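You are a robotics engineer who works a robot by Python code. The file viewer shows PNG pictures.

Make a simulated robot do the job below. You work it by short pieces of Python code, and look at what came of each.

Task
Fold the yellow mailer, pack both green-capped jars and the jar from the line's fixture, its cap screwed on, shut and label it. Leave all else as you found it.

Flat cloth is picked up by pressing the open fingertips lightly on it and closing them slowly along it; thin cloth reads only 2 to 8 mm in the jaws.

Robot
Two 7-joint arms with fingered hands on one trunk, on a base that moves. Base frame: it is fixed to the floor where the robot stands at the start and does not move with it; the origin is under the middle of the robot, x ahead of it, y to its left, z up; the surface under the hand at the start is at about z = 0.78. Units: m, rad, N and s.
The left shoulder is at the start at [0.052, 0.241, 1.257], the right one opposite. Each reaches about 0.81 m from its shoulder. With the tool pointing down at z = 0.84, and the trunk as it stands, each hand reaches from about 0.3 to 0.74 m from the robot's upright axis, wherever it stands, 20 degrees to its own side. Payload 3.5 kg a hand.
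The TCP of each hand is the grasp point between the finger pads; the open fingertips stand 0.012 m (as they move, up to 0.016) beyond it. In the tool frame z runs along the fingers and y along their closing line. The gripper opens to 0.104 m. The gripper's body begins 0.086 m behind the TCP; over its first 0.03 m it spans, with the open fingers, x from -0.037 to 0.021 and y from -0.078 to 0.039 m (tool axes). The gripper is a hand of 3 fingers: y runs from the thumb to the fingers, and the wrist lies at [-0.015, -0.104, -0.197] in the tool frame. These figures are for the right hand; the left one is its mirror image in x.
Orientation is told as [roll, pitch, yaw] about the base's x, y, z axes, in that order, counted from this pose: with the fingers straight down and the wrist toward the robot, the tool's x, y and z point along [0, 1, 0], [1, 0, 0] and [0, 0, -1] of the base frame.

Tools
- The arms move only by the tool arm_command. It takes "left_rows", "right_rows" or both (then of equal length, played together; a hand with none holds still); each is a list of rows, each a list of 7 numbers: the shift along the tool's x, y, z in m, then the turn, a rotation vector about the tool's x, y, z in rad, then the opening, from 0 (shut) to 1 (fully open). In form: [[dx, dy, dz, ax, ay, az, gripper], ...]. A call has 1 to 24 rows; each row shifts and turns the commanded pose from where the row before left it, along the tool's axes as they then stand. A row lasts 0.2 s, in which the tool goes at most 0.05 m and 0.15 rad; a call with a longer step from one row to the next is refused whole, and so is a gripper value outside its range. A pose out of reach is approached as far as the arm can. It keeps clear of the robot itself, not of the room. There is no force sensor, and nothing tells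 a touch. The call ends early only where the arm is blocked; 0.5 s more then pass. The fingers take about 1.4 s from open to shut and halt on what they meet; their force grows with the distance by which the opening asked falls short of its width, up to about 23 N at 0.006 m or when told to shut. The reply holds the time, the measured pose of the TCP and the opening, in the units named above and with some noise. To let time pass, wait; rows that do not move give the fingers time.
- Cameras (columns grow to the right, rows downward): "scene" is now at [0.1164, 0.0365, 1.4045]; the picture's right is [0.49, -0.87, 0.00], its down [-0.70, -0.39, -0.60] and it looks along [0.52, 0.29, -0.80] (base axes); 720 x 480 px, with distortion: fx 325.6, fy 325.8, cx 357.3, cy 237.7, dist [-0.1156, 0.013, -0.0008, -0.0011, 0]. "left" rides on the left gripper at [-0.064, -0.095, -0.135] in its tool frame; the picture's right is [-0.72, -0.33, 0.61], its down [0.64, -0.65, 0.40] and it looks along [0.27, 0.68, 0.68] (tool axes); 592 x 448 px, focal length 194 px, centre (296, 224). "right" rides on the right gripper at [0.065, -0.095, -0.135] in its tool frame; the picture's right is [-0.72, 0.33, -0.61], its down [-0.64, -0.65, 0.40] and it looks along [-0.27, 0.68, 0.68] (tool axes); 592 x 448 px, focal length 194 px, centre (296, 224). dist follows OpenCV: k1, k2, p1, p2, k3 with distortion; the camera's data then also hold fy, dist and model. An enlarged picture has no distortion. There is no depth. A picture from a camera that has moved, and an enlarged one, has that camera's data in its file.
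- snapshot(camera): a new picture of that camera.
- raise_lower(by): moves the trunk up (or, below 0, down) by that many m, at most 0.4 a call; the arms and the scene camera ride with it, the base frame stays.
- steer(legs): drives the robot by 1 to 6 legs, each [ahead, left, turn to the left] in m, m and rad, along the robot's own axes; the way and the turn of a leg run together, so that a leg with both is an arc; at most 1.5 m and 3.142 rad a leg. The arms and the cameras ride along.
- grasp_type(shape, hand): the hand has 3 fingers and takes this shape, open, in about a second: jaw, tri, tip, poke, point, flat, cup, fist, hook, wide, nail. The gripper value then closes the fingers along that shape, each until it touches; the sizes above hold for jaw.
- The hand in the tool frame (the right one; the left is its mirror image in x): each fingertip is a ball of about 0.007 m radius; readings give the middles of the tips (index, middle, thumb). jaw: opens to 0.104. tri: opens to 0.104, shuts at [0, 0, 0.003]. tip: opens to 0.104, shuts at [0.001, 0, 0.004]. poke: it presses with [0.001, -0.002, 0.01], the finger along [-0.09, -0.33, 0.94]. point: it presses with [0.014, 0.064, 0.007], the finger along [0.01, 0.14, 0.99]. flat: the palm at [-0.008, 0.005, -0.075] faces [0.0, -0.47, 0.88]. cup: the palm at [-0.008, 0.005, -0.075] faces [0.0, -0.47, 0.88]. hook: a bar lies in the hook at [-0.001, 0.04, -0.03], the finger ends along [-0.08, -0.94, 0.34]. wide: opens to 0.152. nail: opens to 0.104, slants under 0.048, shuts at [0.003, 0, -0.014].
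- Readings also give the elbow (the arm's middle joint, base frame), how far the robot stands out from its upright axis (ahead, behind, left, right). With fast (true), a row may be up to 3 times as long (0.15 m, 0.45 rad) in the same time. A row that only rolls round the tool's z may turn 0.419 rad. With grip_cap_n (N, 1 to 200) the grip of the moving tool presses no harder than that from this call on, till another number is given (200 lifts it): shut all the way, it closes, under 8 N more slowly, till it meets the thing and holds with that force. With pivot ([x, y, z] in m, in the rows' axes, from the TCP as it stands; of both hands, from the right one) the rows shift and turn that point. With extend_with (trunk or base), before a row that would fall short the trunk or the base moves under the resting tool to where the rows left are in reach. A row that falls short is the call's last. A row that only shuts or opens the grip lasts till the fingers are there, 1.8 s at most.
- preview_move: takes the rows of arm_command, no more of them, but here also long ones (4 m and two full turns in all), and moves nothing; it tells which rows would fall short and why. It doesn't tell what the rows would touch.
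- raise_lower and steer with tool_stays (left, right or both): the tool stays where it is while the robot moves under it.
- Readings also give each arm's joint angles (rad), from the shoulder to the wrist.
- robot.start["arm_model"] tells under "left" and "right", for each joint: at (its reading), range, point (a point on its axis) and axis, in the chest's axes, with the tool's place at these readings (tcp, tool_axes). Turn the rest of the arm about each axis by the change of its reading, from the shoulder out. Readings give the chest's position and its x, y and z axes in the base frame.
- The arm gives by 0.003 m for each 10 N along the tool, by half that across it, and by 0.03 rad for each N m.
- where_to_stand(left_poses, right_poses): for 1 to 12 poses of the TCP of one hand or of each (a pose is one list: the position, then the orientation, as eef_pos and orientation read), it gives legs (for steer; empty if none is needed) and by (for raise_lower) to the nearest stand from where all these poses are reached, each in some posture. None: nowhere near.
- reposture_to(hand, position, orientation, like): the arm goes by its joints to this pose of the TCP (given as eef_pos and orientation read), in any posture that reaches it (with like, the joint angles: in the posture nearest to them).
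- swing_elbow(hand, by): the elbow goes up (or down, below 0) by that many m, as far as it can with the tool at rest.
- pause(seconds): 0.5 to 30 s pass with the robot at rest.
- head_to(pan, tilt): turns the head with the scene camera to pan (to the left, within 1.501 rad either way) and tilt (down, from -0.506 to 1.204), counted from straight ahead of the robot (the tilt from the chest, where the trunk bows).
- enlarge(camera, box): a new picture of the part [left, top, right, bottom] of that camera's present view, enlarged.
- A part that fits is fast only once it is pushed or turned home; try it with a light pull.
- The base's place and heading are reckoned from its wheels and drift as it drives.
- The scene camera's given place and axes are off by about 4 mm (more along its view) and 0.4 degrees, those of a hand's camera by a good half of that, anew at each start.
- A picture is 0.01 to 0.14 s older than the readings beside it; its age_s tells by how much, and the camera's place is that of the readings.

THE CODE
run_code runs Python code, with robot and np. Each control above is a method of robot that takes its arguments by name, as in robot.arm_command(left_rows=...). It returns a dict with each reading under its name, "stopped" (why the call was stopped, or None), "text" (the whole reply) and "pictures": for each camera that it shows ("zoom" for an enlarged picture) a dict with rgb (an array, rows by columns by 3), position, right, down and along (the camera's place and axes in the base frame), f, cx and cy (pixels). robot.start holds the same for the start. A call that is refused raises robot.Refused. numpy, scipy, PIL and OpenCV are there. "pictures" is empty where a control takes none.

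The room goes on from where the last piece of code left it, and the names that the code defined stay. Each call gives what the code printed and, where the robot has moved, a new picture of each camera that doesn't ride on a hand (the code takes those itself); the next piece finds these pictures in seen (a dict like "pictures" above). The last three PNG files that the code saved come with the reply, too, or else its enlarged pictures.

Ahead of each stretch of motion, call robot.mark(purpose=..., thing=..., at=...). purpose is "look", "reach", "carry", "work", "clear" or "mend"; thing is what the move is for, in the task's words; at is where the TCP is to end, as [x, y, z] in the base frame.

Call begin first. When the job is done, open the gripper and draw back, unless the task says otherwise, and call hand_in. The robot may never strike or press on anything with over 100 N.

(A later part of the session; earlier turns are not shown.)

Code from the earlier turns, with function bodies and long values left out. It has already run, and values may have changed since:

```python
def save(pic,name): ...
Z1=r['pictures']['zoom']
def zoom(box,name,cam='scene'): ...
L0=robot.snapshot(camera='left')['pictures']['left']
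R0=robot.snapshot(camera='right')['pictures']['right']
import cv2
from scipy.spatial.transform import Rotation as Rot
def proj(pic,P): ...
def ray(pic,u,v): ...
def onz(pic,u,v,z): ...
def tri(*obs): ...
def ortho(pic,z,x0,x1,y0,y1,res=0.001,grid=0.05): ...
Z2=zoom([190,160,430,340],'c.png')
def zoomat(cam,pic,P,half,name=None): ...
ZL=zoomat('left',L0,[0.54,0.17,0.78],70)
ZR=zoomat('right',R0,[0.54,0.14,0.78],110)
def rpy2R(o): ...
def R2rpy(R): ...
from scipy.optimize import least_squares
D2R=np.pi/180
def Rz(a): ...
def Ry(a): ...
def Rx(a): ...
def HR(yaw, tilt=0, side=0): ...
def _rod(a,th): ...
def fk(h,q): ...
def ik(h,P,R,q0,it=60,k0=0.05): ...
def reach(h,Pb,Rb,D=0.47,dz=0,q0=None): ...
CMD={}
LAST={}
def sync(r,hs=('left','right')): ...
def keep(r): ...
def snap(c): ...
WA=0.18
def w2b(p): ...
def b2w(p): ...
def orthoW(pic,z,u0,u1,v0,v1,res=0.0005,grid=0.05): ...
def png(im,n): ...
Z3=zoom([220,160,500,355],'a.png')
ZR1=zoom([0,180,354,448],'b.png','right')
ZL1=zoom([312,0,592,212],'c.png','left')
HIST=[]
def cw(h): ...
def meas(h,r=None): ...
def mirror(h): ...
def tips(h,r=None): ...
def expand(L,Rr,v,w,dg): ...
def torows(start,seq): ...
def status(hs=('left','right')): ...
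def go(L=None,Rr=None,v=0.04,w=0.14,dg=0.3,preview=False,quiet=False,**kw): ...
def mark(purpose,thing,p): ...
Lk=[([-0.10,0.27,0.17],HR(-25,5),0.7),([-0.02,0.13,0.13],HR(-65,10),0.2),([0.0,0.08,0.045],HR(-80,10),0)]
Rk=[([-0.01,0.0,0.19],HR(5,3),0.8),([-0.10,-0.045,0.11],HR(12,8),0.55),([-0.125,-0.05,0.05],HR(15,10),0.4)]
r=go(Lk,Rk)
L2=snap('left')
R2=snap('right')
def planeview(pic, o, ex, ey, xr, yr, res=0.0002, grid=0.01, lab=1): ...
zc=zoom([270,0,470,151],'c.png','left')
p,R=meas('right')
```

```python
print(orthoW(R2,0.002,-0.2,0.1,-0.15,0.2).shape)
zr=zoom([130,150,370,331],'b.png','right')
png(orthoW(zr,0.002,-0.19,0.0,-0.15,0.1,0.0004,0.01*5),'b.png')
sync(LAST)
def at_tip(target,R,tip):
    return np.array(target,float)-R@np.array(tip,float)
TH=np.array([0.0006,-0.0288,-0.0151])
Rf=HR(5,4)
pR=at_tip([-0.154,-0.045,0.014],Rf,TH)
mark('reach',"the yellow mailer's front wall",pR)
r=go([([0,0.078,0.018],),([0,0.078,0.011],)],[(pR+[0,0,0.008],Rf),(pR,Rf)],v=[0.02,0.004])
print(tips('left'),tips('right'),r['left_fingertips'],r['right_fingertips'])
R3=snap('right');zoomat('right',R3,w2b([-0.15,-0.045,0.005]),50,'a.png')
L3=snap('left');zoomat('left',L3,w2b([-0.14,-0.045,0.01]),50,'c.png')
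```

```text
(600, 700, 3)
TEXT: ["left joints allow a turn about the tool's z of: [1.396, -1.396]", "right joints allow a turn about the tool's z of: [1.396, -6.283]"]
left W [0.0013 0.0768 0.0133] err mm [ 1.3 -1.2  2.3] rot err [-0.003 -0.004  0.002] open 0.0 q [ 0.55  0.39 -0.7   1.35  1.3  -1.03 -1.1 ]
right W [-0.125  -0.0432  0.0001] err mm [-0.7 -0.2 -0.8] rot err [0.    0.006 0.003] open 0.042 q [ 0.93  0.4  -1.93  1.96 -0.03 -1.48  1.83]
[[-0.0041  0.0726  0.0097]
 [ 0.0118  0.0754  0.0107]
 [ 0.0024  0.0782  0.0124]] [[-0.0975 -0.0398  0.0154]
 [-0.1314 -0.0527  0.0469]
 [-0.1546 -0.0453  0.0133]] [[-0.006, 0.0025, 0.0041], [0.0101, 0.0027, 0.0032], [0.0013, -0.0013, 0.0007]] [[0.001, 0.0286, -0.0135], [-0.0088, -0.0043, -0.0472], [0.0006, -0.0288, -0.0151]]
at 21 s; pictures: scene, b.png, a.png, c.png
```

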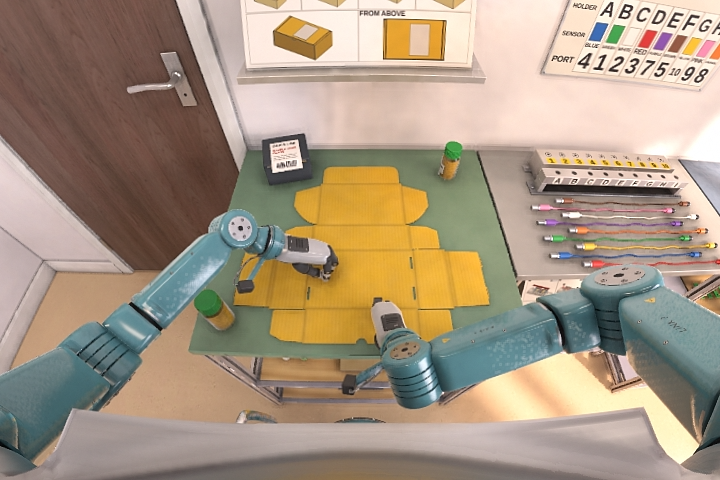

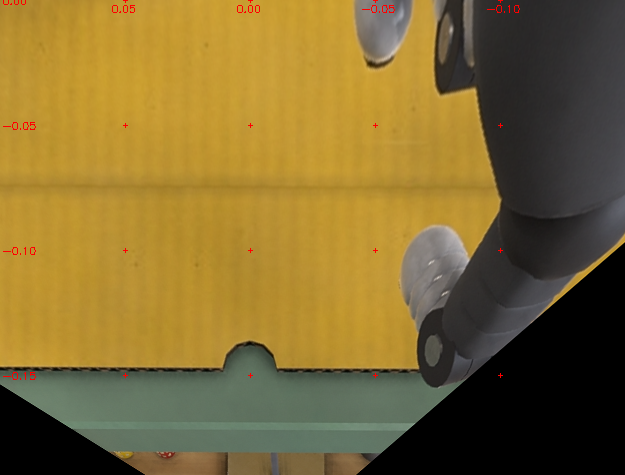

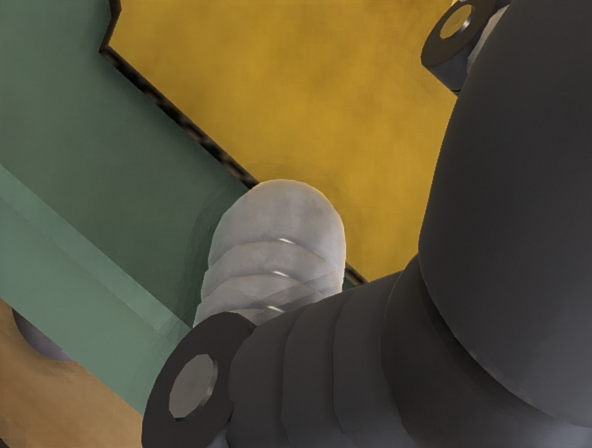

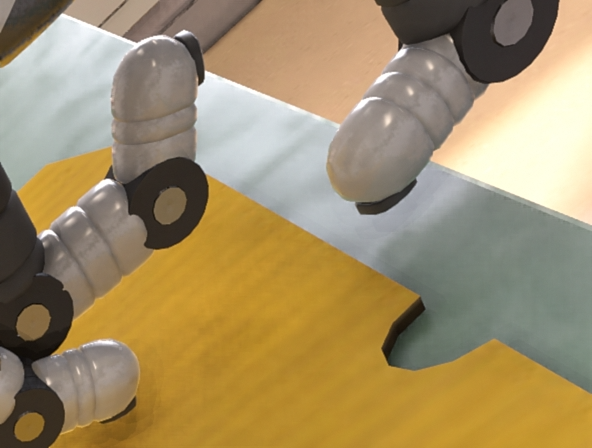

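```python
def yellow(im):
    im=im.astype(np.float32);r,g,b=im[...,0],im[...,1],im[...,2]
    return np.clip(((r-b)-25)/70,0,1)
S3=snap('scene');Z4=zoom([225,150,500,355],'a.png')
ZL3a=zoom([250,100,592,359],'b.png','left');ZL3b=zoom([130,200,460,448],'b.png','left');ZR3=zoom([40,0,340,227],'b.png','right')
FE=[(su*0.0375,sv*0.111) for su in(1,-1) for sv in(1,-1)]+[(su*0.065,sv*0.267) for su in(1,-1) for sv in(1,-1)]+[(su*0.073,sv*0.186) for su in(1,-1) for sv in(1,-1)]+[(su*0.131,sv*0.172) for su in(1,-1) for sv in(1,-1)]+[(-0.137,0),(0.254,0.17),(0.254,-0.17),(0.146,0.125),(0.146,-0.125),(0.281,0.104),(0.281,-0.104)]
FE=np.array(FE);soff=np.array([0.0055,-0.0088])
def patch(pic,c,h,res=0.0004): return orthoW(pic,0.003,c[0]-h,c[0]+h,c[1]-h,c[1]+h,res,0)
refs=[]
for f in FE:
    refs.append(yellow(patch(Z4,f+soff,0.018)))
PICS=[('scene',0,Z1),('scene',0,Z2),('scene',1,Z3),('scene',1,Z4),('left',0,ZL),('left',0,L0),('right',0,ZR),('right',0,R0),('left',1,ZL1),('right',1,ZR1),('left',1,L2),('right',1,zr),('right',1,R2),('left',1,ZL3a),('left',1,ZL3b),('right',1,ZR3)]
OBS=[]
for k,(cam,stn,pic) in enumerate(PICS):
    off=soff if cam=='scene' else np.zeros(2);line=[]
    for i,f in enumerate(FE):
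        if refs[i].std()<0.15: continue
        c=f+off;im=patch(pic,c,0.026)
        if (im.sum(-1)==0).mean()>0.03: continue
        m=cv2.matchTemplate(yellow(im),refs[i],cv2.TM_CCOEFF_NORMED);_,mx,_,loc=cv2.minMaxLoc(m)
        if mx<0.9 or min(loc)==0 or max(loc)>=m.shape[0]-1: continue
        d=np.array([-(loc[1]-20)*0.0004,-(loc[0]-20)*0.0004])
        uv=proj(pic,w2b([*(c+d),0.003]))[0];OBS.append((k,i,uv));line.append((i,*np.round((c+d-f)*1000,1).tolist()))
    print(k,cam,line)
```

```text
0 scene [(1, 7.9, -6.0), (2, 7.1, -6.8), (3, 7.9, -6.4), (4, 11.9, -6.8), (5, 8.3, -5.6), (7, 7.9, -5.6), (9, 8.3, -6.0), (10, 6.7, -6.8), (11, 7.9, -6.4), (12, 7.5, -5.2), (13, 8.3, -5.6), (14, 6.7, -6.8), (16, 7.1, -6.8), (17, 8.7, -5.6), (18, 9.1, -5.2), (19, 7.9, -5.6), (20, 8.3, -5.6), (21, 8.3, -5.6)]
1 scene [(1, 7.1, -8.0), (2, 6.7, -8.8), (3, 7.1, -8.0), (4, 11.1, -9.2), (5, 7.5, -7.2), (7, 7.5, -7.2), (9, 7.5, -7.6), (10, 6.3, -8.8), (11, 7.5, -7.6), (12, 6.7, -8.0), (13, 7.5, -7.2), (14, 6.7, -8.8), (16, 6.7, -8.4), (17, 6.7, -8.0), (18, 7.1, -7.2), (19, 7.1, -8.0), (20, 7.5, -8.0), (21, 7.1, -8.0)]
2 scene [(1, 5.5, -8.8), (2, 5.5, -8.8), (3, 5.5, -8.8), (4, 9.9, -9.2), (5, 5.5, -8.8), (6, 5.5, -8.8), (7, 5.5, -8.8), (9, 5.5, -8.8), (10, 5.5, -8.8), (11, 5.5, -8.8), (12, 5.1, -8.0), (13, 5.5, -8.8), (14, 5.5, -8.8), (16, 5.5, -8.8), (17, 5.5, -8.8), (18, 5.5, -8.8), (19, 5.5, -8.4), (20, 5.5, -8.8), (22, 5.5, -8.8)]
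3 scene [(0, 5.5, -8.8), (1, 5.5, -8.8), (2, 5.5, -8.8), (3, 5.5, -8.8), (4, 5.5, -8.8), (5, 5.5, -8.8), (6, 5.5, -8.8), (7, 5.5, -8.8), (9, 5.5, -8.8), (10, 5.5, -8.8), (11, 5.5, -8.8), (12, 5.5, -8.8), (13, 5.5, -8.8), (14, 5.5, -8.8), (15, 5.5, -8.8), (16, 5.5, -8.8), (17, 5.5, -8.8), (18, 5.5, -8.8), (19, 5.5, -8.8), (20, 5.5, -8.8), (21, 5.5, -8.8), (22, 5.5, -8.8)]
4 left [(1, -2.0, -2.4), (3, -1.2, -2.8), (9, -1.6, -1.6), (13, -2.0, -1.6), (18, -3.6, -0.8), (20, -2.4, -2.0)]
5 left [(5, 0.0, -2.8), (7, -1.2, -2.8), (9, -0.8, -2.8), (11, -1.6, -3.6), (13, -0.4, -2.4), (16, -1.6, -2.8), (18, -1.2, -2.0), (20, -0.8, -7.6), (21, -3.2, -1.2), (22, -2.4, -2.0)]
6 right [(1, -0.8, 1.6), (3, -0.8, 1.6), (5, -1.6, 2.0), (7, -0.8, 1.6), (9, -0.8, 2.0), (11, -0.8, 1.6), (13, -1.2, 2.0), (20, -0.8, 2.4)]
7 right [(1, -1.2, 1.6), (3, -1.2, 1.2), (5, -1.2, 1.6), (7, -0.8, 1.6), (9, -1.2, 1.6), (11, -0.8, 1.2), (13, -0.8, 1.6), (17, 1.2, 3.2), (18, -0.8, 2.0), (19, 0.4, 2.4), (20, -0.8, 1.2), (21, 0.4, 2.4), (22, -0.4, 2.0)]
8 left [(2, -0.4, -2.0), (4, 4.8, -1.6), (10, -0.8, -1.2), (12, -0.4, -0.4), (17, -0.4, -0.8), (19, -0.4, 1.2), (21, -0.4, -0.4), (22, 0.4, -2.0)]
9 right [(1, -2.8, 1.2), (2, -1.6, 2.0), (3, -2.8, 1.2), (4, 4.0, 2.4), (5, -3.6, 1.6), (9, -3.2, 1.6), (12, -1.2, 2.8), (13, -3.2, 1.2), (17, -0.4, 2.0), (19, -1.2, 2.0), (21, -0.8, 1.6)]
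10 left [(2, 0.0, -2.8), (5, -2.0, 0.4), (7, 0.0, 1.2), (9, -2.4, 0.8), (11, 0.0, -0.4), (16, 0.4, -2.4), (19, -2.0, 0.0), (21, -4.8, -0.8)]
11 right [(16, -4.4, -0.8)]
12 right [(2, -4.8, -1.2), (4, -0.8, -2.4), (5, -5.2, 0.4), (7, -5.2, 0.4), (10, -4.4, -1.6), (11, -5.2, -0.4), (14, -4.0, -1.6), (16, -4.4, -0.8)]
13 left [(2, 0.0, -2.0), (5, -4.4, 5.2), (7, -0.8, 4.8), (9, -4.0, 4.0), (16, 0.4, -1.6)]
14 left [(2, 0.0, -2.0), (19, -2.4, -0.4), (21, -6.0, -0.8)]
15 right [(2, -4.8, -2.4), (10, -4.4, -2.8)]
at 21 s; pictures: a.png, b.png
```

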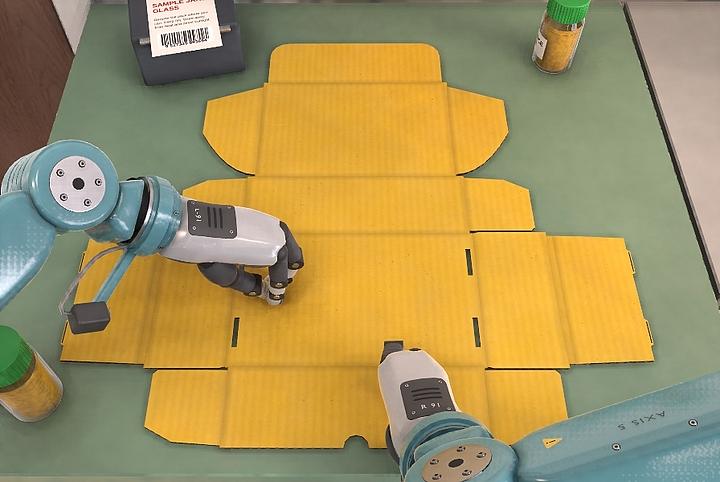

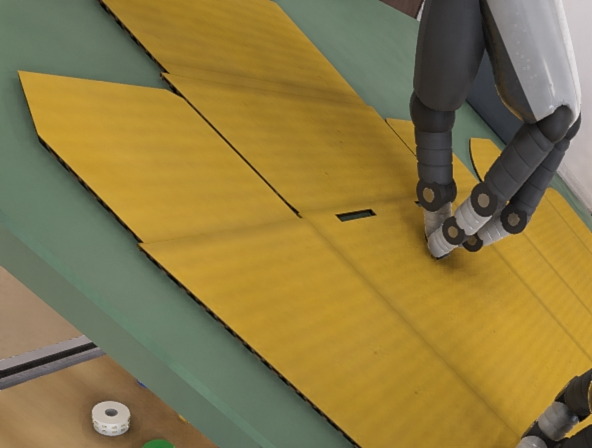

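```python
def corr(pic,e,odo=None):
    q=dict(pic);A=np.stack([pic['right'],pic['down'],pic['along']],1)
    pos=np.asarray(pic['position'])+A@e[:3];A=A@Rot.from_rotvec(e[3:6]).as_matrix()
    if odo is not None:
        pos=Rz(odo[2])@pos+[odo[0],odo[1],0];A=Rz(odo[2])@A
    q['position']=pos;q['right'],q['down'],q['along']=A.T;return q
ob=[o for o in OBS if o[1] not in(0,4,12,8,15)]
grp=[0,1,2,2,3,3,4,4,5,6,7,8,8,9,9,10]
ci={'scene':0,'left':1,'right':2};nF=len(FE)
def unpack(x): return x[:18].reshape(3,6),x[18:21],x[21],x[22:22+2*nF].reshape(nF,2),x[22+2*nF:].reshape(-1,6)
def res(x):
    E,odo,z,dF,N=unpack(x);out=[]
    pc=[corr(p,E[ci[c]]+N[grp[k]],odo if s==0 else None) for k,(c,s,p) in enumerate(PICS)]
    for k,i,uv in ob:
        P=w2b([*(FE[i]+dF[i]),z]);d=np.linalg.norm(P-pc[k]['position'])
        sg=0.5+0.0003*pc[k]['f']/d
        out+=list((proj(pc[k],P)[0]-uv)/sg)
    sig=np.array([[.004,.004,.006,.007,.007,.007],[.0022,.0022,.003,.004,.004,.004],[.0022,.0022,.003,.004,.004,.004]])
    return np.r_[out,(E/sig).ravel(),odo/[.004,.004,.006],(z-0.0025)/0.001,dF.ravel()/0.02,(N/[.0004,.0004,.0004,.001,.001,.001]).ravel()]
x0=np.zeros(22+2*nF+6*11);x0[21]=0.0025
sol=least_squares(res,x0,loss='soft_l1',x_scale=0.001,max_nfev=30)
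E,odo,zb,dF,N=unpack(sol.x);print(E,odo,zb,np.sqrt(np.mean(sol.fun[:2*len(ob)]**2)));print(np.c_[FE,dF*1000])
CE={c:E[i] for c,i in ci.items()}
```

```text
[[ 0.001   0.0026 -0.0082 -0.0015 -0.0094  0.0021]
 [-0.0001 -0.0004 -0.0015 -0.001  -0.0045  0.0013]
 [ 0.0041  0.0008  0.0014  0.0033 -0.0013 -0.002 ]] [-0.0004 -0.0008 -0.0018] 0.0023241542928864097 0.3749581483002033
[[ 0.0375  0.111   0.     -0.    ]
 [ 0.0375 -0.111   0.8236 -3.8292]
 [-0.0375  0.111   0.6285 -2.4212]
 [-0.0375 -0.111   0.4407 -4.0809]
 [ 0.065   0.267  -0.     -0.    ]
 [ 0.065  -0.267   0.758  -4.1829]
 [-0.065   0.267   0.3361 -0.0926]
 [-0.065  -0.267   0.4201 -4.7119]
 [ 0.073   0.186   0.      0.    ]
 [ 0.073  -0.186   1.0456 -3.8517]
 [-0.073   0.186   0.1549 -1.4435]
 [-0.073  -0.186   0.305  -4.6728]
 [ 0.131   0.172   0.     -0.    ]
 [ 0.131  -0.172   1.3378 -3.5885]
 [-0.131   0.172  -0.3142 -1.7275]
 [-0.131  -0.172  -0.     -0.    ]
 [-0.137   0.     -0.2273 -3.6278]
 [ 0.254   0.17    3.4664 -0.4593]
 [ 0.254  -0.17    1.8278 -3.0663]
 [ 0.146   0.125   2.6274 -0.6648]
 [ 0.146  -0.125   1.5134 -3.5388]
 [ 0.281   0.104   3.3643 -1.1646]
 [ 0.281  -0.104   2.5878 -2.8802]]
at 21 s; pictures: none, as the robot has not moved
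```

```python
def snap(c): return corr(robot.snapshot(camera=c)['pictures'][c],CE[c])
def zoom(box,name=None,cam='scene'):
    z=corr(robot.enlarge(camera=cam,box=[float(b) for b in box])['pictures']['zoom'],CE[cam])
    if name: save(z,name)
    return z
def zw(cam,P,half,name=None):
    pic=snap(cam);u,v=proj(pic,w2b(P))[0];H,W=pic['rgb'].shape[:2];hw=half;hh=half*H/W
    u=min(max(u,hw),W-hw);v=min(max(v,hh),H-hh)
    return zoom([u-hw,v-hh,u+hw,v+hh],name,cam)
mark('work',"the yellow mailer's front wall",at_tip([-0.145,-0.045,0.008],Rf,TH))
r=go(None,[(at_tip([-0.152,-0.045,0.008],Rf,TH),)],v=0.004)
print(tips('right'))
zw('left',[-0.145,-0.045,0.005],35,'a.png')
r=go(None,[(at_tip([-0.144,-0.045,0.008],Rf,TH),)],v=0.003)
print(tips('right'),r['right_fingertips'])
zw('left',[-0.145,-0.045,0.005],35,'b.png');zw('right',[-0.145,-0.04,0.005],50,'c.png');
```

```text
TEXT: ["right joints allow a turn about the tool's z of: [1.047, -6.283]"]
right W [-0.1239 -0.042  -0.0046] err mm [-1.6  1.   0.5] rot err [0.001 0.006 0.004] open 0.042 q [ 0.92  0.39 -1.93  1.94 -0.04 -1.47  1.83]
[[-0.0964 -0.0385  0.0107]
 [-0.1304 -0.0515  0.0422]
 [-0.1536 -0.0441  0.0086]]
TEXT: ["right joints allow a turn about the tool's z of: [1.047, -6.283]"]
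right W [-0.1173 -0.042  -0.0053] err mm [-3.   1.  -0.2] rot err [0.    0.009 0.006] open 0.0408 q [ 0.93  0.39 -1.92  1.92 -0.03 -1.45  1.82]
[[-0.091  -0.038   0.0102]
 [-0.1236 -0.0515  0.0415]
 [-0.1469 -0.0441  0.008 ]] [[0.0015, 0.0275, -0.0138], [-0.0088, -0.0043, -0.0472], [0.0006, -0.0288, -0.0151]]
at 23 s; pictures: scene, a.png, b.png, c.png
```

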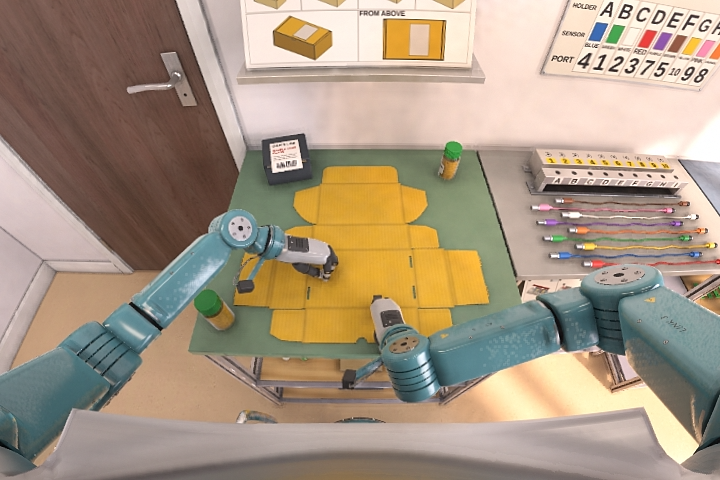

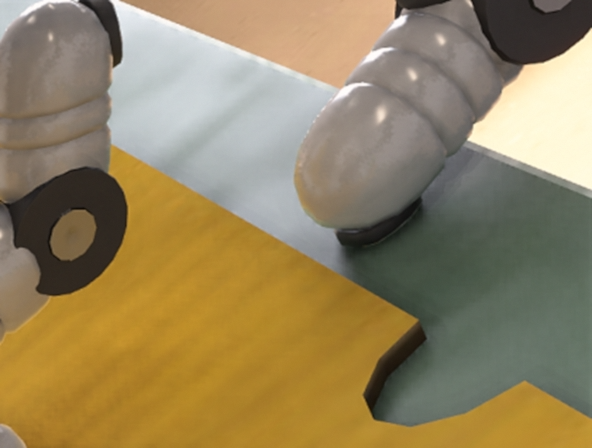

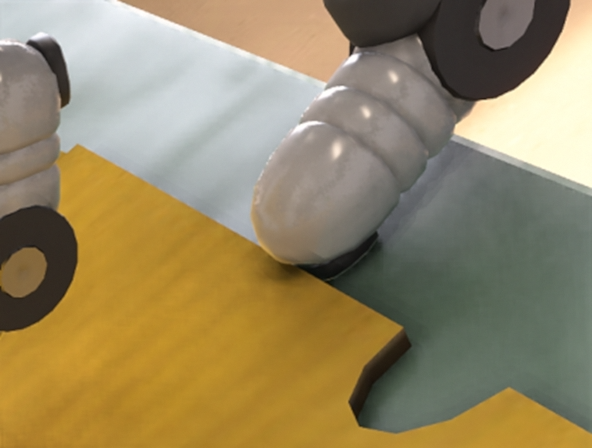

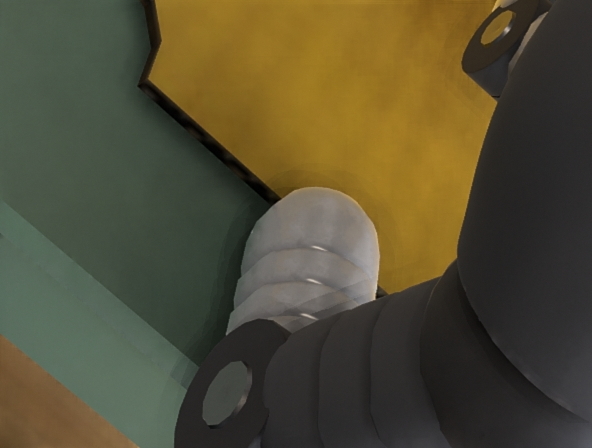

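```python
r=go(None,[(at_tip([-0.1425,-0.045,0.018],Rf,TH),)],v=0.004)
print(tips('right'),r['right_fingertips'])
zw('left',[-0.14,-0.045,0.01],45,'b.png');zw('right',[-0.14,-0.03,0.01],70,'c.png');
```

```text
TEXT: ["right joints allow a turn about the tool's z of: [1.571, -6.283]"]
right W [-0.1136 -0.0427  0.0036] err mm [-0.8  0.3 -1.3] rot err [0.    0.006 0.003] open 0.0426 q [ 0.94  0.4  -1.91  1.95 -0.01 -1.46  1.81]
[[-0.0865 -0.0383  0.0197]
 [-0.1201 -0.0521  0.0504]
 [-0.1425 -0.0446  0.0164]] [[0.0019, 0.0283, -0.0143], [-0.0088, -0.0043, -0.0472], [0.0007, -0.0281, -0.0146]]
at 24 s; pictures: scene, b.png, c.png
```

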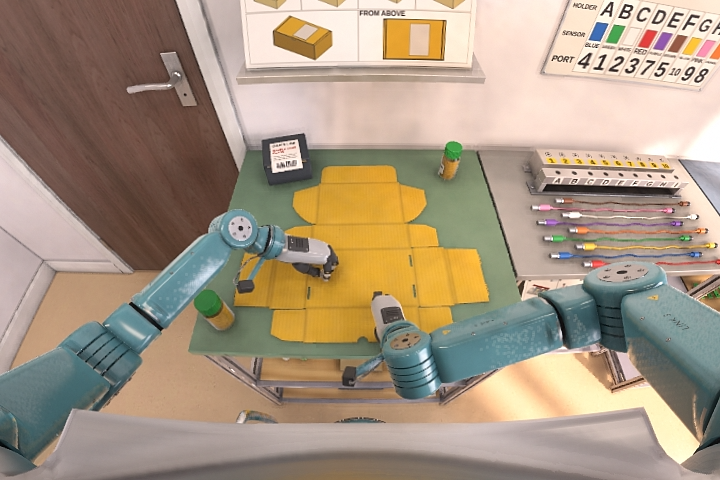

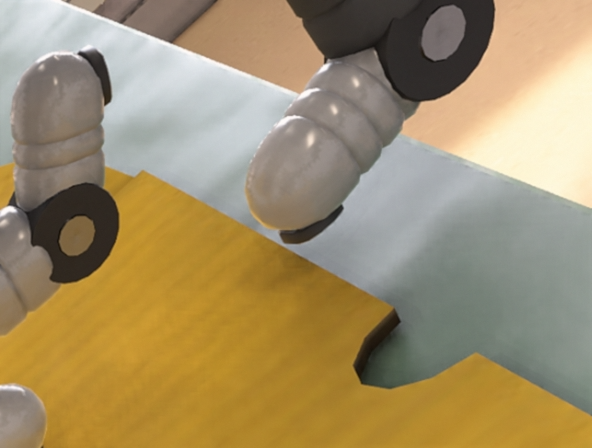

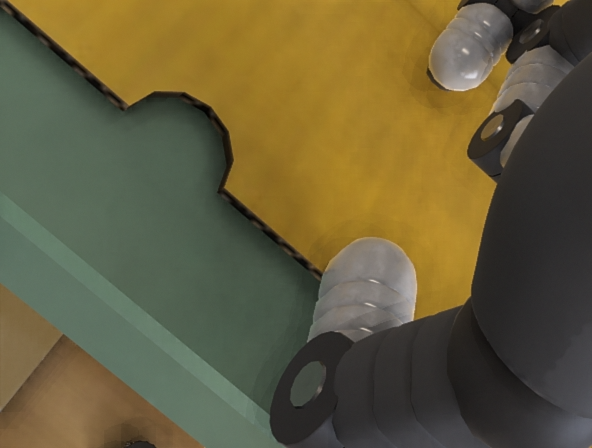

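```python
def draw(pic,pts=(),lines=(),name='a.png',sc=1):
    im=np.ascontiguousarray(pic['rgb']).astype(np.uint8).copy()
    if sc!=1: im=cv2.resize(im,None,fx=sc,fy=sc,interpolation=cv2.INTER_CUBIC)
    for k,p in enumerate(pts):
        u,v=proj(pic,w2b(p))[0]*sc-0.5
        if abs(u)<5000 and abs(v)<5000: cv2.drawMarker(im,(int(round(u)),int(round(v))),(255,0,0),0,7,1)
    for ln in lines:
        uv=proj(pic,w2b(np.array(ln)))*sc-0.5
        if np.abs(uv).max()<5000: cv2.polylines(im,[np.round(uv*16).astype(np.int32)],False,(0,0,255),1,cv2.LINE_AA,4)
    png(im,name)
L4=snap('left');R4=snap('right')
pts=[[u,0,0] for u in np.arange(-0.166,-0.40,-0.03)]
print(proj(L4,w2b(np.array(pts))))
draw(L4,pts,name='a.png');draw(R4,pts,name='b.png')
Z5=zoom([180,150,540,390]);png(orthoW(Z5,0.001,-0.2,0.44,-0.36,0.36,0.0007),'c.png')
```

```text
[[ 447.1908  110.696 ]
 [ 485.8704   82.3444]
 [ 531.0153   49.254 ]
 [ 584.3943   10.128 ]
 [ 648.4862  -36.8504]
 [ 726.876   -94.3089]
 [ 824.9485 -166.1945]
 [ 951.1813 -258.7213]]
at 24 s; pictures: a.png, b.png, c.png
```

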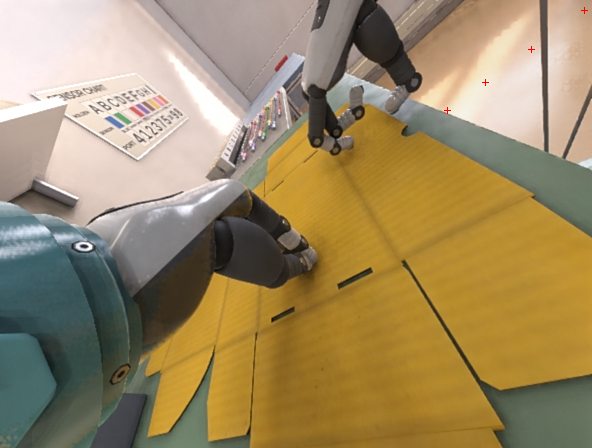

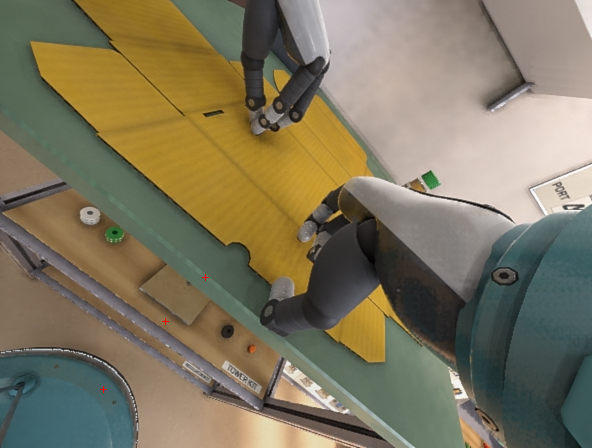

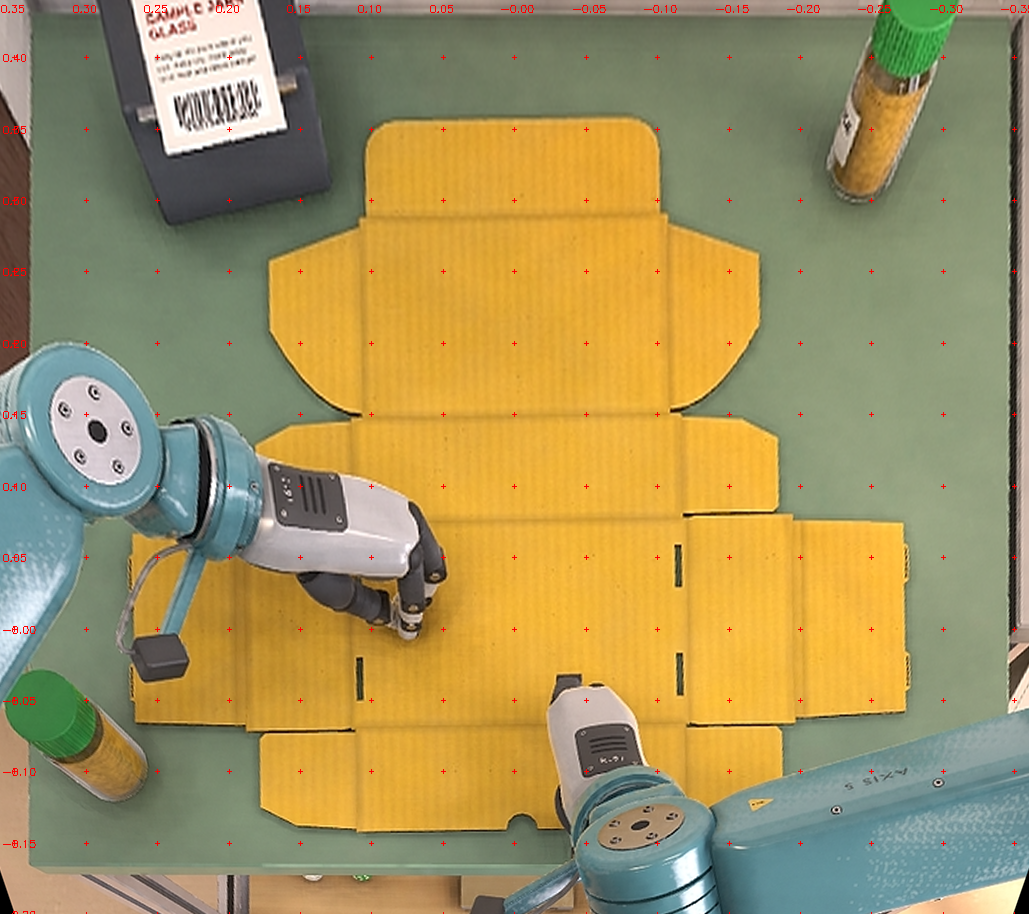

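```python
mark('reach',"the yellow mailer",[0.024,-0.07,0.009])
r=go(None,[([-0.09,-0.05,0.03],HR(4,2),0.6),([0.015,-0.068,0.028],HR(0,0),1.0),([0.024,-0.07,0.016],),([0.024,-0.07,0.009],)],v=[0.03,0.035,0.012,0.004])
print(tips('right'))
pl,Rl,_=cw('left');pr,Rr_,_=cw('right')
c0=np.array([0.0035,-0.004,0])
def moved(p,R,d,a): return (c0+Rz(a)@(p-c0)+np.array(d),Rz(a)@R)
ds=[([-0.02,-0.032,0],-0.008),([-0.06,-0.035,0],-0.015),([-0.12,-0.035,0],-0.015)]
Lk=[moved(pl,Rl,*d) for d in ds];Rk=[moved(pr,Rr_,*d) for d in ds]
go(Lk,Rk,preview=True)
mark('work',"the yellow mailer",Rk[-1][0])
r=go(Lk,Rk,v=0.014)
print(tips('left'),tips('right'))
Z5=zoom([180,180,540,420]);png(orthoW(Z5,0.002,-0.3,0.3,-0.36,0.36,0.0007),'c.png')
```

```text
TEXT: ["right joints allow a turn about the tool's z of: [1.745, -1.222]"]
right W [ 0.0237 -0.0673  0.0096] err mm [-0.3  2.7  0.6] rot err [ 0.006 -0.001  0.008] open 0.1024 q [ 1.1   0.39 -1.76  1.59  0.32 -1.15  1.62]
[[ 0.082  -0.0666  0.0065]
 [ 0.0195 -0.0765  0.0567]
 [-0.0366 -0.0682  0.0085]]
5 rows; every row is in reach
left fingertips at the last pose, as now bent (base frame): [[0.387, 0.304, 0.788], [0.402, 0.309, 0.789], [0.392, 0.309, 0.79]]
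right fingertips at the last pose, as now bent (base frame): [[0.495, 0.177, 0.784], [0.436, 0.158, 0.834], [0.379, 0.157, 0.786]]
TEXT: ["left joints allow a turn about the tool's z of: [4.014, -1.222]", "right joints allow a turn about the tool's z of: [1.571, -1.571]"]
left W [-0.1165  0.0431  0.0129] err mm [2.3 0.1 1.9] rot err [-0.002  0.002  0.004] open 0.0 q [ 0.26  0.49 -0.75  1.8   1.04 -0.95 -0.82]
right W [-0.093  -0.1036  0.0112] err mm [4.  1.7 2.2] rot err [ 0.007 -0.004  0.   ] open 0.0965 q [ 0.96  0.58 -1.84  2.01  0.08 -1.4   1.79]
[[-0.1219  0.039   0.0093]
 [-0.106   0.041   0.0106]
 [-0.114   0.0416  0.012 ]] [[-0.0371 -0.1048  0.0081]
 [-0.0976 -0.1127  0.0583]
 [-0.1524 -0.1026  0.0106]]
at 30 s; pictures: scene, c.png
```

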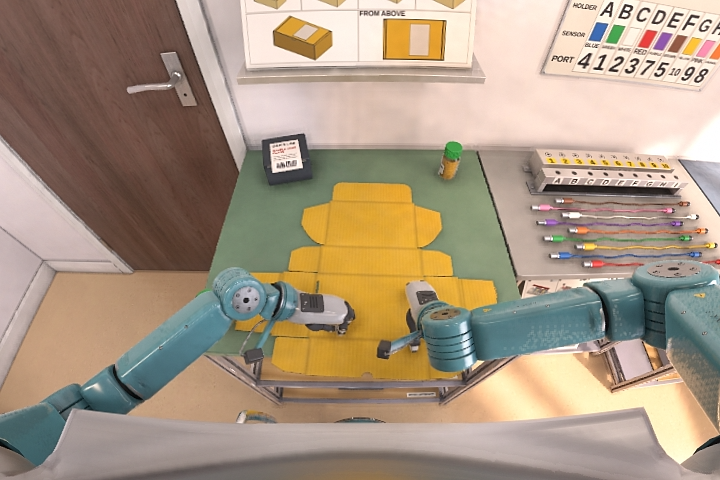

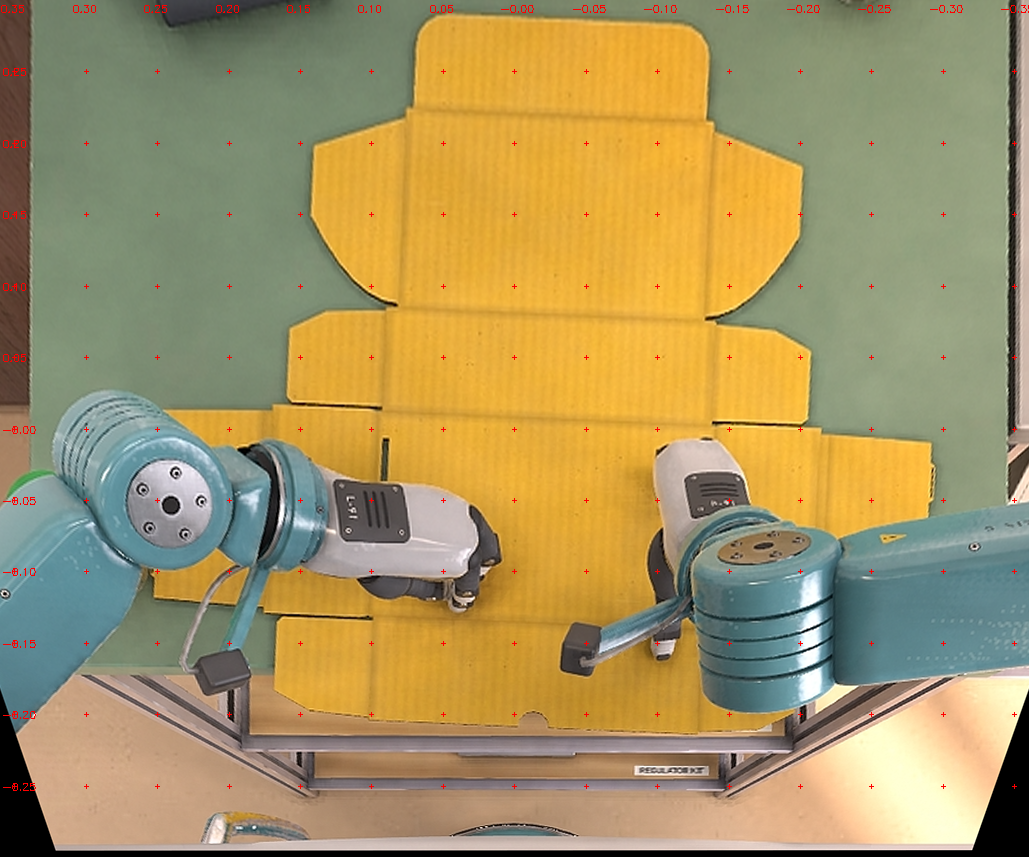

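```python
BOX=dict(c=np.array([-0.063,-0.022,0.0012]),a=-0.044,pitch=0.0)
ANG={k:0.0 for k in 'front back lid tuck earFL earFR earBL earBR dustL dustR sideL sideR stripL stripR innerL innerR'.split()}
def _pan():
    P={'base':(None,None,None,[(-.0715,-.118),(.0715,-.118),(.0715,.118),(-.0715,.118)])}
    P['front']=('base',(-.0715,0),(0,1),[(-.0715,-.115),(-.144,-.115),(-.144,.115),(-.0715,.115)])
    P['back']=('base',(.0715,0),(0,-1),[(.0715,-.115),(.1445,-.115),(.1445,.115),(.0715,.115)])
    P['lid']=('back',(.1445,0),(0,-1),[(.1445,-.107),(.2835,-.107),(.2835,.107),(.1445,.107)])
    P['tuck']=('lid',(.2835,0),(0,-1),[(.2835,-.1025),(.337,-.1025),(.352,-.087),(.352,.087),(.337,.1025),(.2835,.1025)])
    for s,n in((1,'L'),(-1,'R')):
        for f,m,par in((-1,'F','front'),(1,'B','back')):
            P['ear'+m+n]=(par,(0,s*.115),(s,0),[(f*u,s*v) for u,v in[(.0745,.115),(.0745,.178),(.078,.182),(.127,.182),(.140,.157),(.142,.115)]])
        P['dust'+n]=('lid',(0,s*.107),(s,0),[(u,s*v) for u,v in[(.147,.107),(.15,.12),(.165,.141),(.207,.171),(.256,.171),(.279,.107)]])
        P['side'+n]=('base',(0,s*.118),(s,0),[(u,s*v) for u,v in[(-.073,.118),(-.073,.191),(.073,.191),(.073,.118)]])
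        P['strip'+n]=('side'+n,(0,s*.191),(s,0),[(u,s*v) for u,v in[(-.068,.191),(-.068,.198),(.068,.198),(.068,.191)]])
        P['inner'+n]=('strip'+n,(0,s*.198),(s,0),[(u,s*v) for u,v in[(-.068,.198),(-.0655,.269),(.0655,.269),(.068,.198)]])
    return P
PAN=_pan()
def RB(): return Rz(BOX['a'])@Ry(BOX['pitch'])
def bx(p): return np.asarray(p,float)@RB().T+BOX['c']
def xb(p): return (np.asarray(p,float)-BOX['c'])@RB()
def ptf(n,A):
    par,o,ax,poly=PAN[n]
    if par is None: return RB(),BOX['c']
    R,t=ptf(par,A);o=np.array([*o,0.]);Ri=_rod(np.array([*ax,0.]),A[n]*D2R)
    return R@Ri,t+R@(o-Ri@o)
def ppt(n,uvw,**A):
    R,t=ptf(n,{**ANG,**A});return np.asarray(uvw,float)@R.T+t
def ppoly(n,**A): return ppt(n,[(*p,0) for p in PAN[n][3]],**A)
def overlay(pic,name,sc=1,pts=(),**A):
    draw(pic,pts,[np.vstack([q,q[:1]]) for q in(ppoly(n,**A) for n in PAN)],name,sc)
def hand_spheres(h,p,R,g,shape):
    if shape=='nail' and g<0.47:
        y=0.007+0.052*g;ix=[(.008,.026,-.078),(.004,.028+y*.8,-.040),(.002,y+.013,-.018),(.001,y,-.014)]
        th=[(0,-.035,-.10),(0,-.025-y*.6,-.055),(0,-y-.026,-.021),(0,-y,-.015)]
    else:
        y=0.007+0.052*g;ix=[(.008,.026,-.078),(.007,.036+.022*g,-.038),(.006,y+.012*(1-g),-.012),(.006,y,.003)]
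        th=[(0,-.035,-.10),(0,-.028-.015*g,-.055),(0,-y-.012*(1-g),-.022),(0,-y,.002)]
    md=[(-.012,.026,-.078),(-.012,.025,-.035),(-.01,.0,-.032),(-.009,-.004,-.047)] if shape in('nail','tip') else [(x-.019,y_,z) for x,y_,z in ix]
    ch=[('index',ix,[.011,.009,.008,.0075]),('middle',md,[.011,.009,.008,.0075]),('thumb',th,[.019,.014,.009,.008]),
        ('palm',[(-.003,.015,-.095),(-.008,-.04,-.135),(-.015,-.07,-.165),(-.015,-.104,-.197)],[.025,.03,.04,.047]),
        ('cam',[(0,-.08,-.17),(.06,-.103,-.147),(.066,-.102,-.143)],[.01,.01,.022])]
    S=[];N=[]
    for n,pts,rs in ch:
        pts=np.array(pts)*[mirror(h),1,1]
        for i in range(len(pts)-1):
            for s in np.linspace(0,1,5)[(1 if i else 0):]:
                S.append([*(p+R@(pts[i]*(1-s)+pts[i+1]*s)),rs[i]*(1-s)+rs[i+1]*s]);N.append(n+'%.1f'%(i+s))
    return np.array(S),N
def pdist(n,X,A):
    R,t=ptf(n,{**ANG,**A});q=(X-t)@R;poly=np.array(PAN[n][3],np.float32)*1000
    d=np.array([max(0,-cv2.pointPolygonTest(poly,(float(a*1000),float(b*1000)),True))/1000 for a,b in q[:,:2]])
    return np.hypot(d,q[:,2])-0.0012
SHAPE={'left':'jaw','right':'nail'};OBST={}
def clear(h,p,R,g,thr=0.008,other=None,**A):
    S,N=hand_spheres(h,np.array(p),R,g,SHAPE[h]);out=[]
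    for n in PAN:
        d=pdist(n,S[:,:3],A)-S[:,3];i=d.argmin()
        if d[i]<thr: out.append('%s:%s %.0f'%(n,N[i],d[i]*1000))
    on=(S[:,0]>-0.165-S[:,3]);d=np.where(on,S[:,2]-S[:,3],1);i=d.argmin()
    if d[i]<thr: out.append('table:%s %.0f'%(N[i],d[i]*1000))
    for n,(a,b,rr) in OBST.items():
        a=np.array(a);b=np.array(b);s=np.clip((S[:,:3]-a)@(b-a)/((b-a)@(b-a)),0,1);d=np.linalg.norm(S[:,:3]-a-s[:,None]*(b-a),axis=1)-S[:,3]-rr;i=d.argmin()
        if d[i]<thr+0.01: out.append('%s:%s %.0f'%(n,N[i],d[i]*1000))
    if other is not None:
        oh='left' if h=='right' else 'right';S2,N2=hand_spheres(oh,np.array(other[0]),other[1],other[2],SHAPE[oh])
        d=np.linalg.norm(S[:,None,:3]-S2[None,:,:3],axis=-1)-S[:,None,3]-S2[None,:,3];i,j=np.unravel_index(d.argmin(),d.shape)
        if d[i,j]<0.03: out.append('hands:%s-%s %.0f'%(N[i],N2[j],d[i,j]*1000))
    return out
OBST['jarL']=([-0.098,0.279,0],[-0.098,0.279,0.085],0.023);OBST['jarR']=([0.32,-0.24,0],[0.32,-0.24,0.085],0.023)
overlay(Z5,'a.png',1.5)
im=np.ascontiguousarray(R4['rgb']).copy();R5=snap('right');im=np.ascontiguousarray(R5['rgb']).copy()
S,N=hand_spheres('left',*meas('left'),0,'jaw')
zz=zw('right',meas('left')[0]+[0,0.03,0.06],130);im=np.ascontiguousarray(zz['rgb']).copy()
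for s in S:
    u,v=proj(zz,w2b(s[:3]))[0];d=(w2b(s[:3])-zz['position'])@zz['along'];cv2.circle(im,(int(u),int(v)),int(zz['f']*s[3]/d),(255,0,0),1)
png(im,'b.png')
```

```text
Traceback (most recent call last):
  File "code25", line 76, in <module>
    u,v=proj(zz,w2b(s[:3]))[0];d=(w2b(s[:3])-zz['position'])@zz['along'];cv2.circle(im,(int(u),int(v)),int(zz['f']*s[3]/d),(255,0,0),1)
                                                                         ~~~~~~~~~~^^^^^^^^^^^^^^^^^^^^^^^^^^^^^^^^^^^^^^^^^^^^^^^^^^^^
cv2.error: OpenCV(4.12.0) /io/opencv/modules/imgproc/src/drawing.cpp:1912: error: (-215:Assertion failed) radius >= 0 && thickness <= MAX_THICKNESS && 0 <= shift && shift <= XY_SHIFT in function 'circle'
at 33 s; pictures: a.png
```

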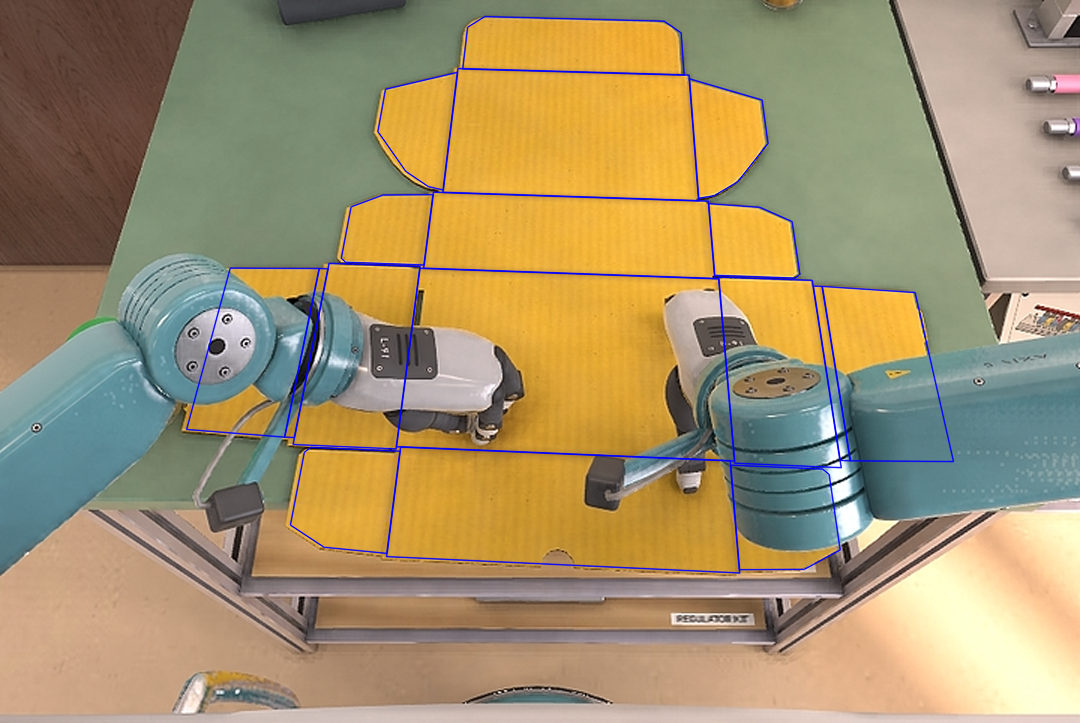

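```python
BOX['c'][1]=-0.021
def BR(yaw,tilt=0,side=0): return Rz(BOX['a'])@HR(yaw,tilt,side)
def check(h,keys,other=None,thr=0.006,As=None):
    q=np.array(LAST[h+'_joint angles']);C=np.array(LAST['chest axes']).T;cp=np.array(LAST['chest position'])+CHOFF
    for i,k in enumerate(keys):
        q,err,mg,pt=ik(h,C.T@(w2b(k[0])-cp),C.T@Rz(WA)@k[1],q,it=25,k0=0.01)
        o=other[i] if isinstance(other,list) else other
        print(i,np.round(k[0],3),'err %.3f mg %.2f'%(err,mg),np.round(q,1),clear(h,*k,thr=thr,other=o,**(As[i] if As else {})))
CHOFF=Rz(WA)@[-0.10,0,0]
def front_key(phi,tilt,yaw=15,r=0.058,v=-0.055,n=0.0087):
    R=BR(yaw,tilt);return (at_tip(ppt('front',[-0.0715-r,v,-n],front=phi),R,TH),R,0.4)
phis=[-5,0,15,30,45,60,75,90,105,120];tl=[32,32,30,26,22,18,14,10,6,3]
FK=[front_key(p,t) for p,t in zip(phis,tl)]
Lhold=(bx([0.012,0.075,0.0075]),BR(-80,0),0.45)
check('right',FK,Lhold,As=[dict(front=max(p,0)) for p in phis]);check('left',[Lhold],As=[dict(front=120)])
mark('reach',"the yellow mailer's front wall",FK[0][0])
pl=cw('left')[0];pr=cw('right')[0]
r=go([(pl+[0.008,0,0.018],),(Lhold[0]+[0,0,0.02],Lhold[1],0.45)],[(pr+[0,0.002,0.02],),(pr+[-0.02,0.012,0.04],BR(12,16),0.4)],v=0.025)
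r=keep(robot.steer(legs=[[-0.10,0,0]],tool_stays='left'));print(r['text']);sync(r);CHOFF=np.zeros(3);status()
```

```text
0 [-0.162 -0.064 -0.01 ] err 0.000 mg 0.66 [ 0.7  0.5 -1.9  1.7 -0.8 -1.3  2. ] ['front:thumb1.5 -0']
1 [-0.163 -0.064 -0.005] err 0.000 mg 0.75 [ 0.7  0.5 -1.8  1.7 -0.8 -1.2  1.9] ['front:thumb3.0 -1']
2 [-0.163 -0.064  0.009] err 0.000 mg 0.70 [ 0.6  0.6 -1.7  1.8 -0.8 -1.2  1.8] ['front:thumb3.0 -1']
3 [-0.16  -0.064  0.022] err 0.000 mg 0.62 [ 0.6  0.6 -1.6  1.9 -0.6 -1.2  1.7] ['front:thumb3.0 -1']
4 [-0.152 -0.064  0.033] err 0.000 mg 0.58 [ 0.7  0.6 -1.6  1.9 -0.5 -1.2  1.6] ['front:thumb3.0 -1']
5 [-0.142 -0.065  0.042] err 0.000 mg 0.56 [ 0.7  0.6 -1.5  2.  -0.3 -1.2  1.5] ['front:thumb3.0 -2']
6 [-0.129 -0.066  0.047] err 0.000 mg 0.57 [ 0.7  0.6 -1.5  1.9 -0.2 -1.2  1.4] ['front:thumb3.0 -2']
7 [-0.115 -0.066  0.049] err 0.000 mg 0.61 [ 0.8  0.6 -1.4  1.9 -0.  -1.2  1.3] ['front:thumb3.0 -2']
8 [-0.101 -0.067  0.047] err 0.000 mg 0.68 [ 0.8  0.5 -1.4  1.8  0.1 -1.2  1.2] ['front:thumb3.0 -2']
9 [-0.086 -0.068  0.042] err 0.000 mg 0.76 [ 0.8  0.5 -1.4  1.8  0.2 -1.1  1.2] ['front:thumb3.0 -1']
0 [-0.048  0.053  0.009] err 0.000 mg 0.59 [ 0.8  0.2 -0.8  1.   1.2 -1.1 -1.1] ['base:index3.0 -4', 'sideL:thumb3.0 5', 'table:index3.0 -2']
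TEXT: ["left joints allow a turn about the tool's z of: [2.618, -1.571]", "right joints allow a turn about the tool's z of: [1.571, -1.745]"]
left W [-0.046   0.0549  0.0282] err mm [ 1.7  1.5 -0.5] rot err [0.    0.005 0.001] open 0.0435 q [ 0.53  0.39 -0.8   1.61  1.02 -1.17 -0.76]
right W [-0.1173 -0.0939  0.0473] err mm [-0.3 -0.6 -1.7] rot err [0.002 0.006 0.006] open 0.0424 q [ 0.96  0.62 -2.01  2.19 -0.34 -1.49  1.82]
time_s: 38.3
left_eef_pos: [0.4613, 0.3331, 0.8073]
left_orientation: [-0.003, -0.001, -1.257]
left_opening: 0.0461
left_shape: jaw
left_fingertips: [[-0.0056, 0.03, 0.0046], [0.0112, 0.0301, 0.004], [0.0006, -0.0316, 0.0033]]
left_joint angles: [0.791, 0.208, -0.764, 1.073, 1.145, -1.159, -1.044]
left_elbow: [0.1759, 0.5179, 1.0424]
right_eef_pos: [0.3194, 0.1583, 0.8283]
right_orientation: [0.003, -0.272, 0.351]
right_opening: 0.0422
right_shape: nail
right_fingertips: [[0.0012, 0.0276, -0.0142], [-0.0088, -0.0043, -0.0472], [0.0007, -0.0295, -0.0148]]
right_joint angles: [0.955, 0.623, -2.009, 2.187, -0.34, -1.492, 1.82]
right_elbow: [0.2791, -0.1587, 1.0806]
trunk travel left (down, up): [-0.353, 0.401]
robot x, y, heading: [-0.035, 0.1903, 0.182]
stands out: [0.561, 0.24, 0.36, 0.466]
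chest position: [0.0023, 0.196, 1.2583]
chest axes: [[0.98, 0.1778, -0.0893], [-0.1785, 0.9839, 0.0], [0.0879, 0.0159, 0.996]]
head pan, tilt: [0.0, 0.951]
left W [-0.0453  0.0541  0.0273] err mm [0. 0. 0.] rot err [0. 0. 0.] open 0.0461 q [ 0.79  0.21 -0.76  1.07  1.14 -1.16 -1.04]
right W [-0.2162 -0.0925  0.0483] err mm [0. 0. 0.] rot err [0. 0. 0.] open 0.0422 q [ 0.96  0.62 -2.01  2.19 -0.34 -1.49  1.82]
at 38 s; pictures: scene
```

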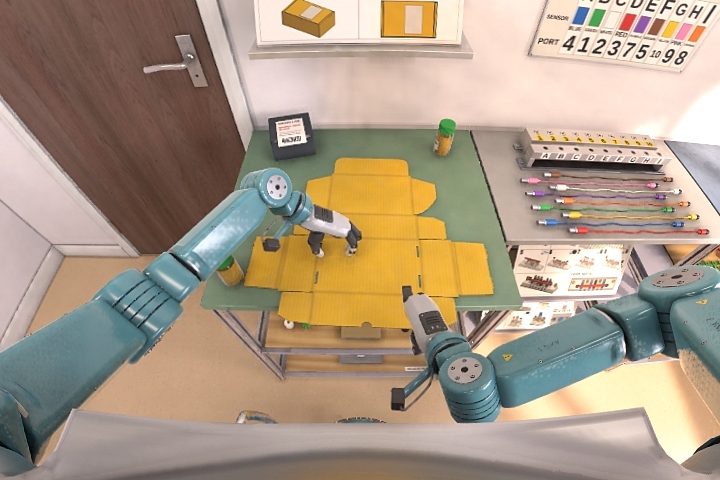

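```python
Lhold=(bx([0.012,0.075,0.0085]),BR(-80,0),0.45)
pre=front_key(-9,32,r=0.088)
check('right',[pre])
r=go([(Lhold[0]+[0,0,0.008],Lhold[1]),Lhold],[((pre[0]+[-0.008,-0.005,0.025]),BR(15,28)),pre],v=[0.02,0.012])
Z5=zoom([220,140,520,340]);overlay(Z5,'a.png',1)
mark('work',"the yellow mailer's front wall",FK[5][0])
r=go(None,[front_key(-6,32)]+FK[1:6],v=0.016)
Z6=zoom([220,160,520,360]);overlay(Z6,'b.png',1,front=60)
L5=snap('left');overlay(L5,'c.png',1.5,front=60)
```

```text
0 [-0.191 -0.063 -0.019] err 0.000 mg 0.61 [ 0.7  0.5 -2.   1.7 -0.8 -1.4  2. ] ['front:index3.0 -2', 'table:index2.5 5']
TEXT: ["left joints allow a turn about the tool's z of: [0.524, -1.745]", "right joints allow a turn about the tool's z of: [2.269, -1.92]"]
left W [-0.0476  0.0522  0.0156] err mm [ 0.1 -1.2  5.9] rot err [-0.001  0.003  0.003] open 0.0465 q [ 0.78  0.19 -0.77  1.02  1.15 -1.13 -1.08]
right W [-0.1913 -0.0624 -0.0177] err mm [-0.7  0.3  1. ] rot err [ 0.009 -0.011  0.   ] open 0.0433 q [ 0.78  0.44 -2.08  1.73 -0.77 -1.43  2.07]
TEXT: ["right joints allow a turn about the tool's z of: [1.745, -5.934]"]
right W [-0.1427 -0.0671  0.0394] err mm [-0.8 -2.3 -2.2] rot err [0.003 0.001 0.003] open 0.0423 q [ 1.03  0.54 -1.95  1.96 -0.26 -1.29  1.81]
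at 42 s; pictures: scene, a.png, b.png, c.png
```

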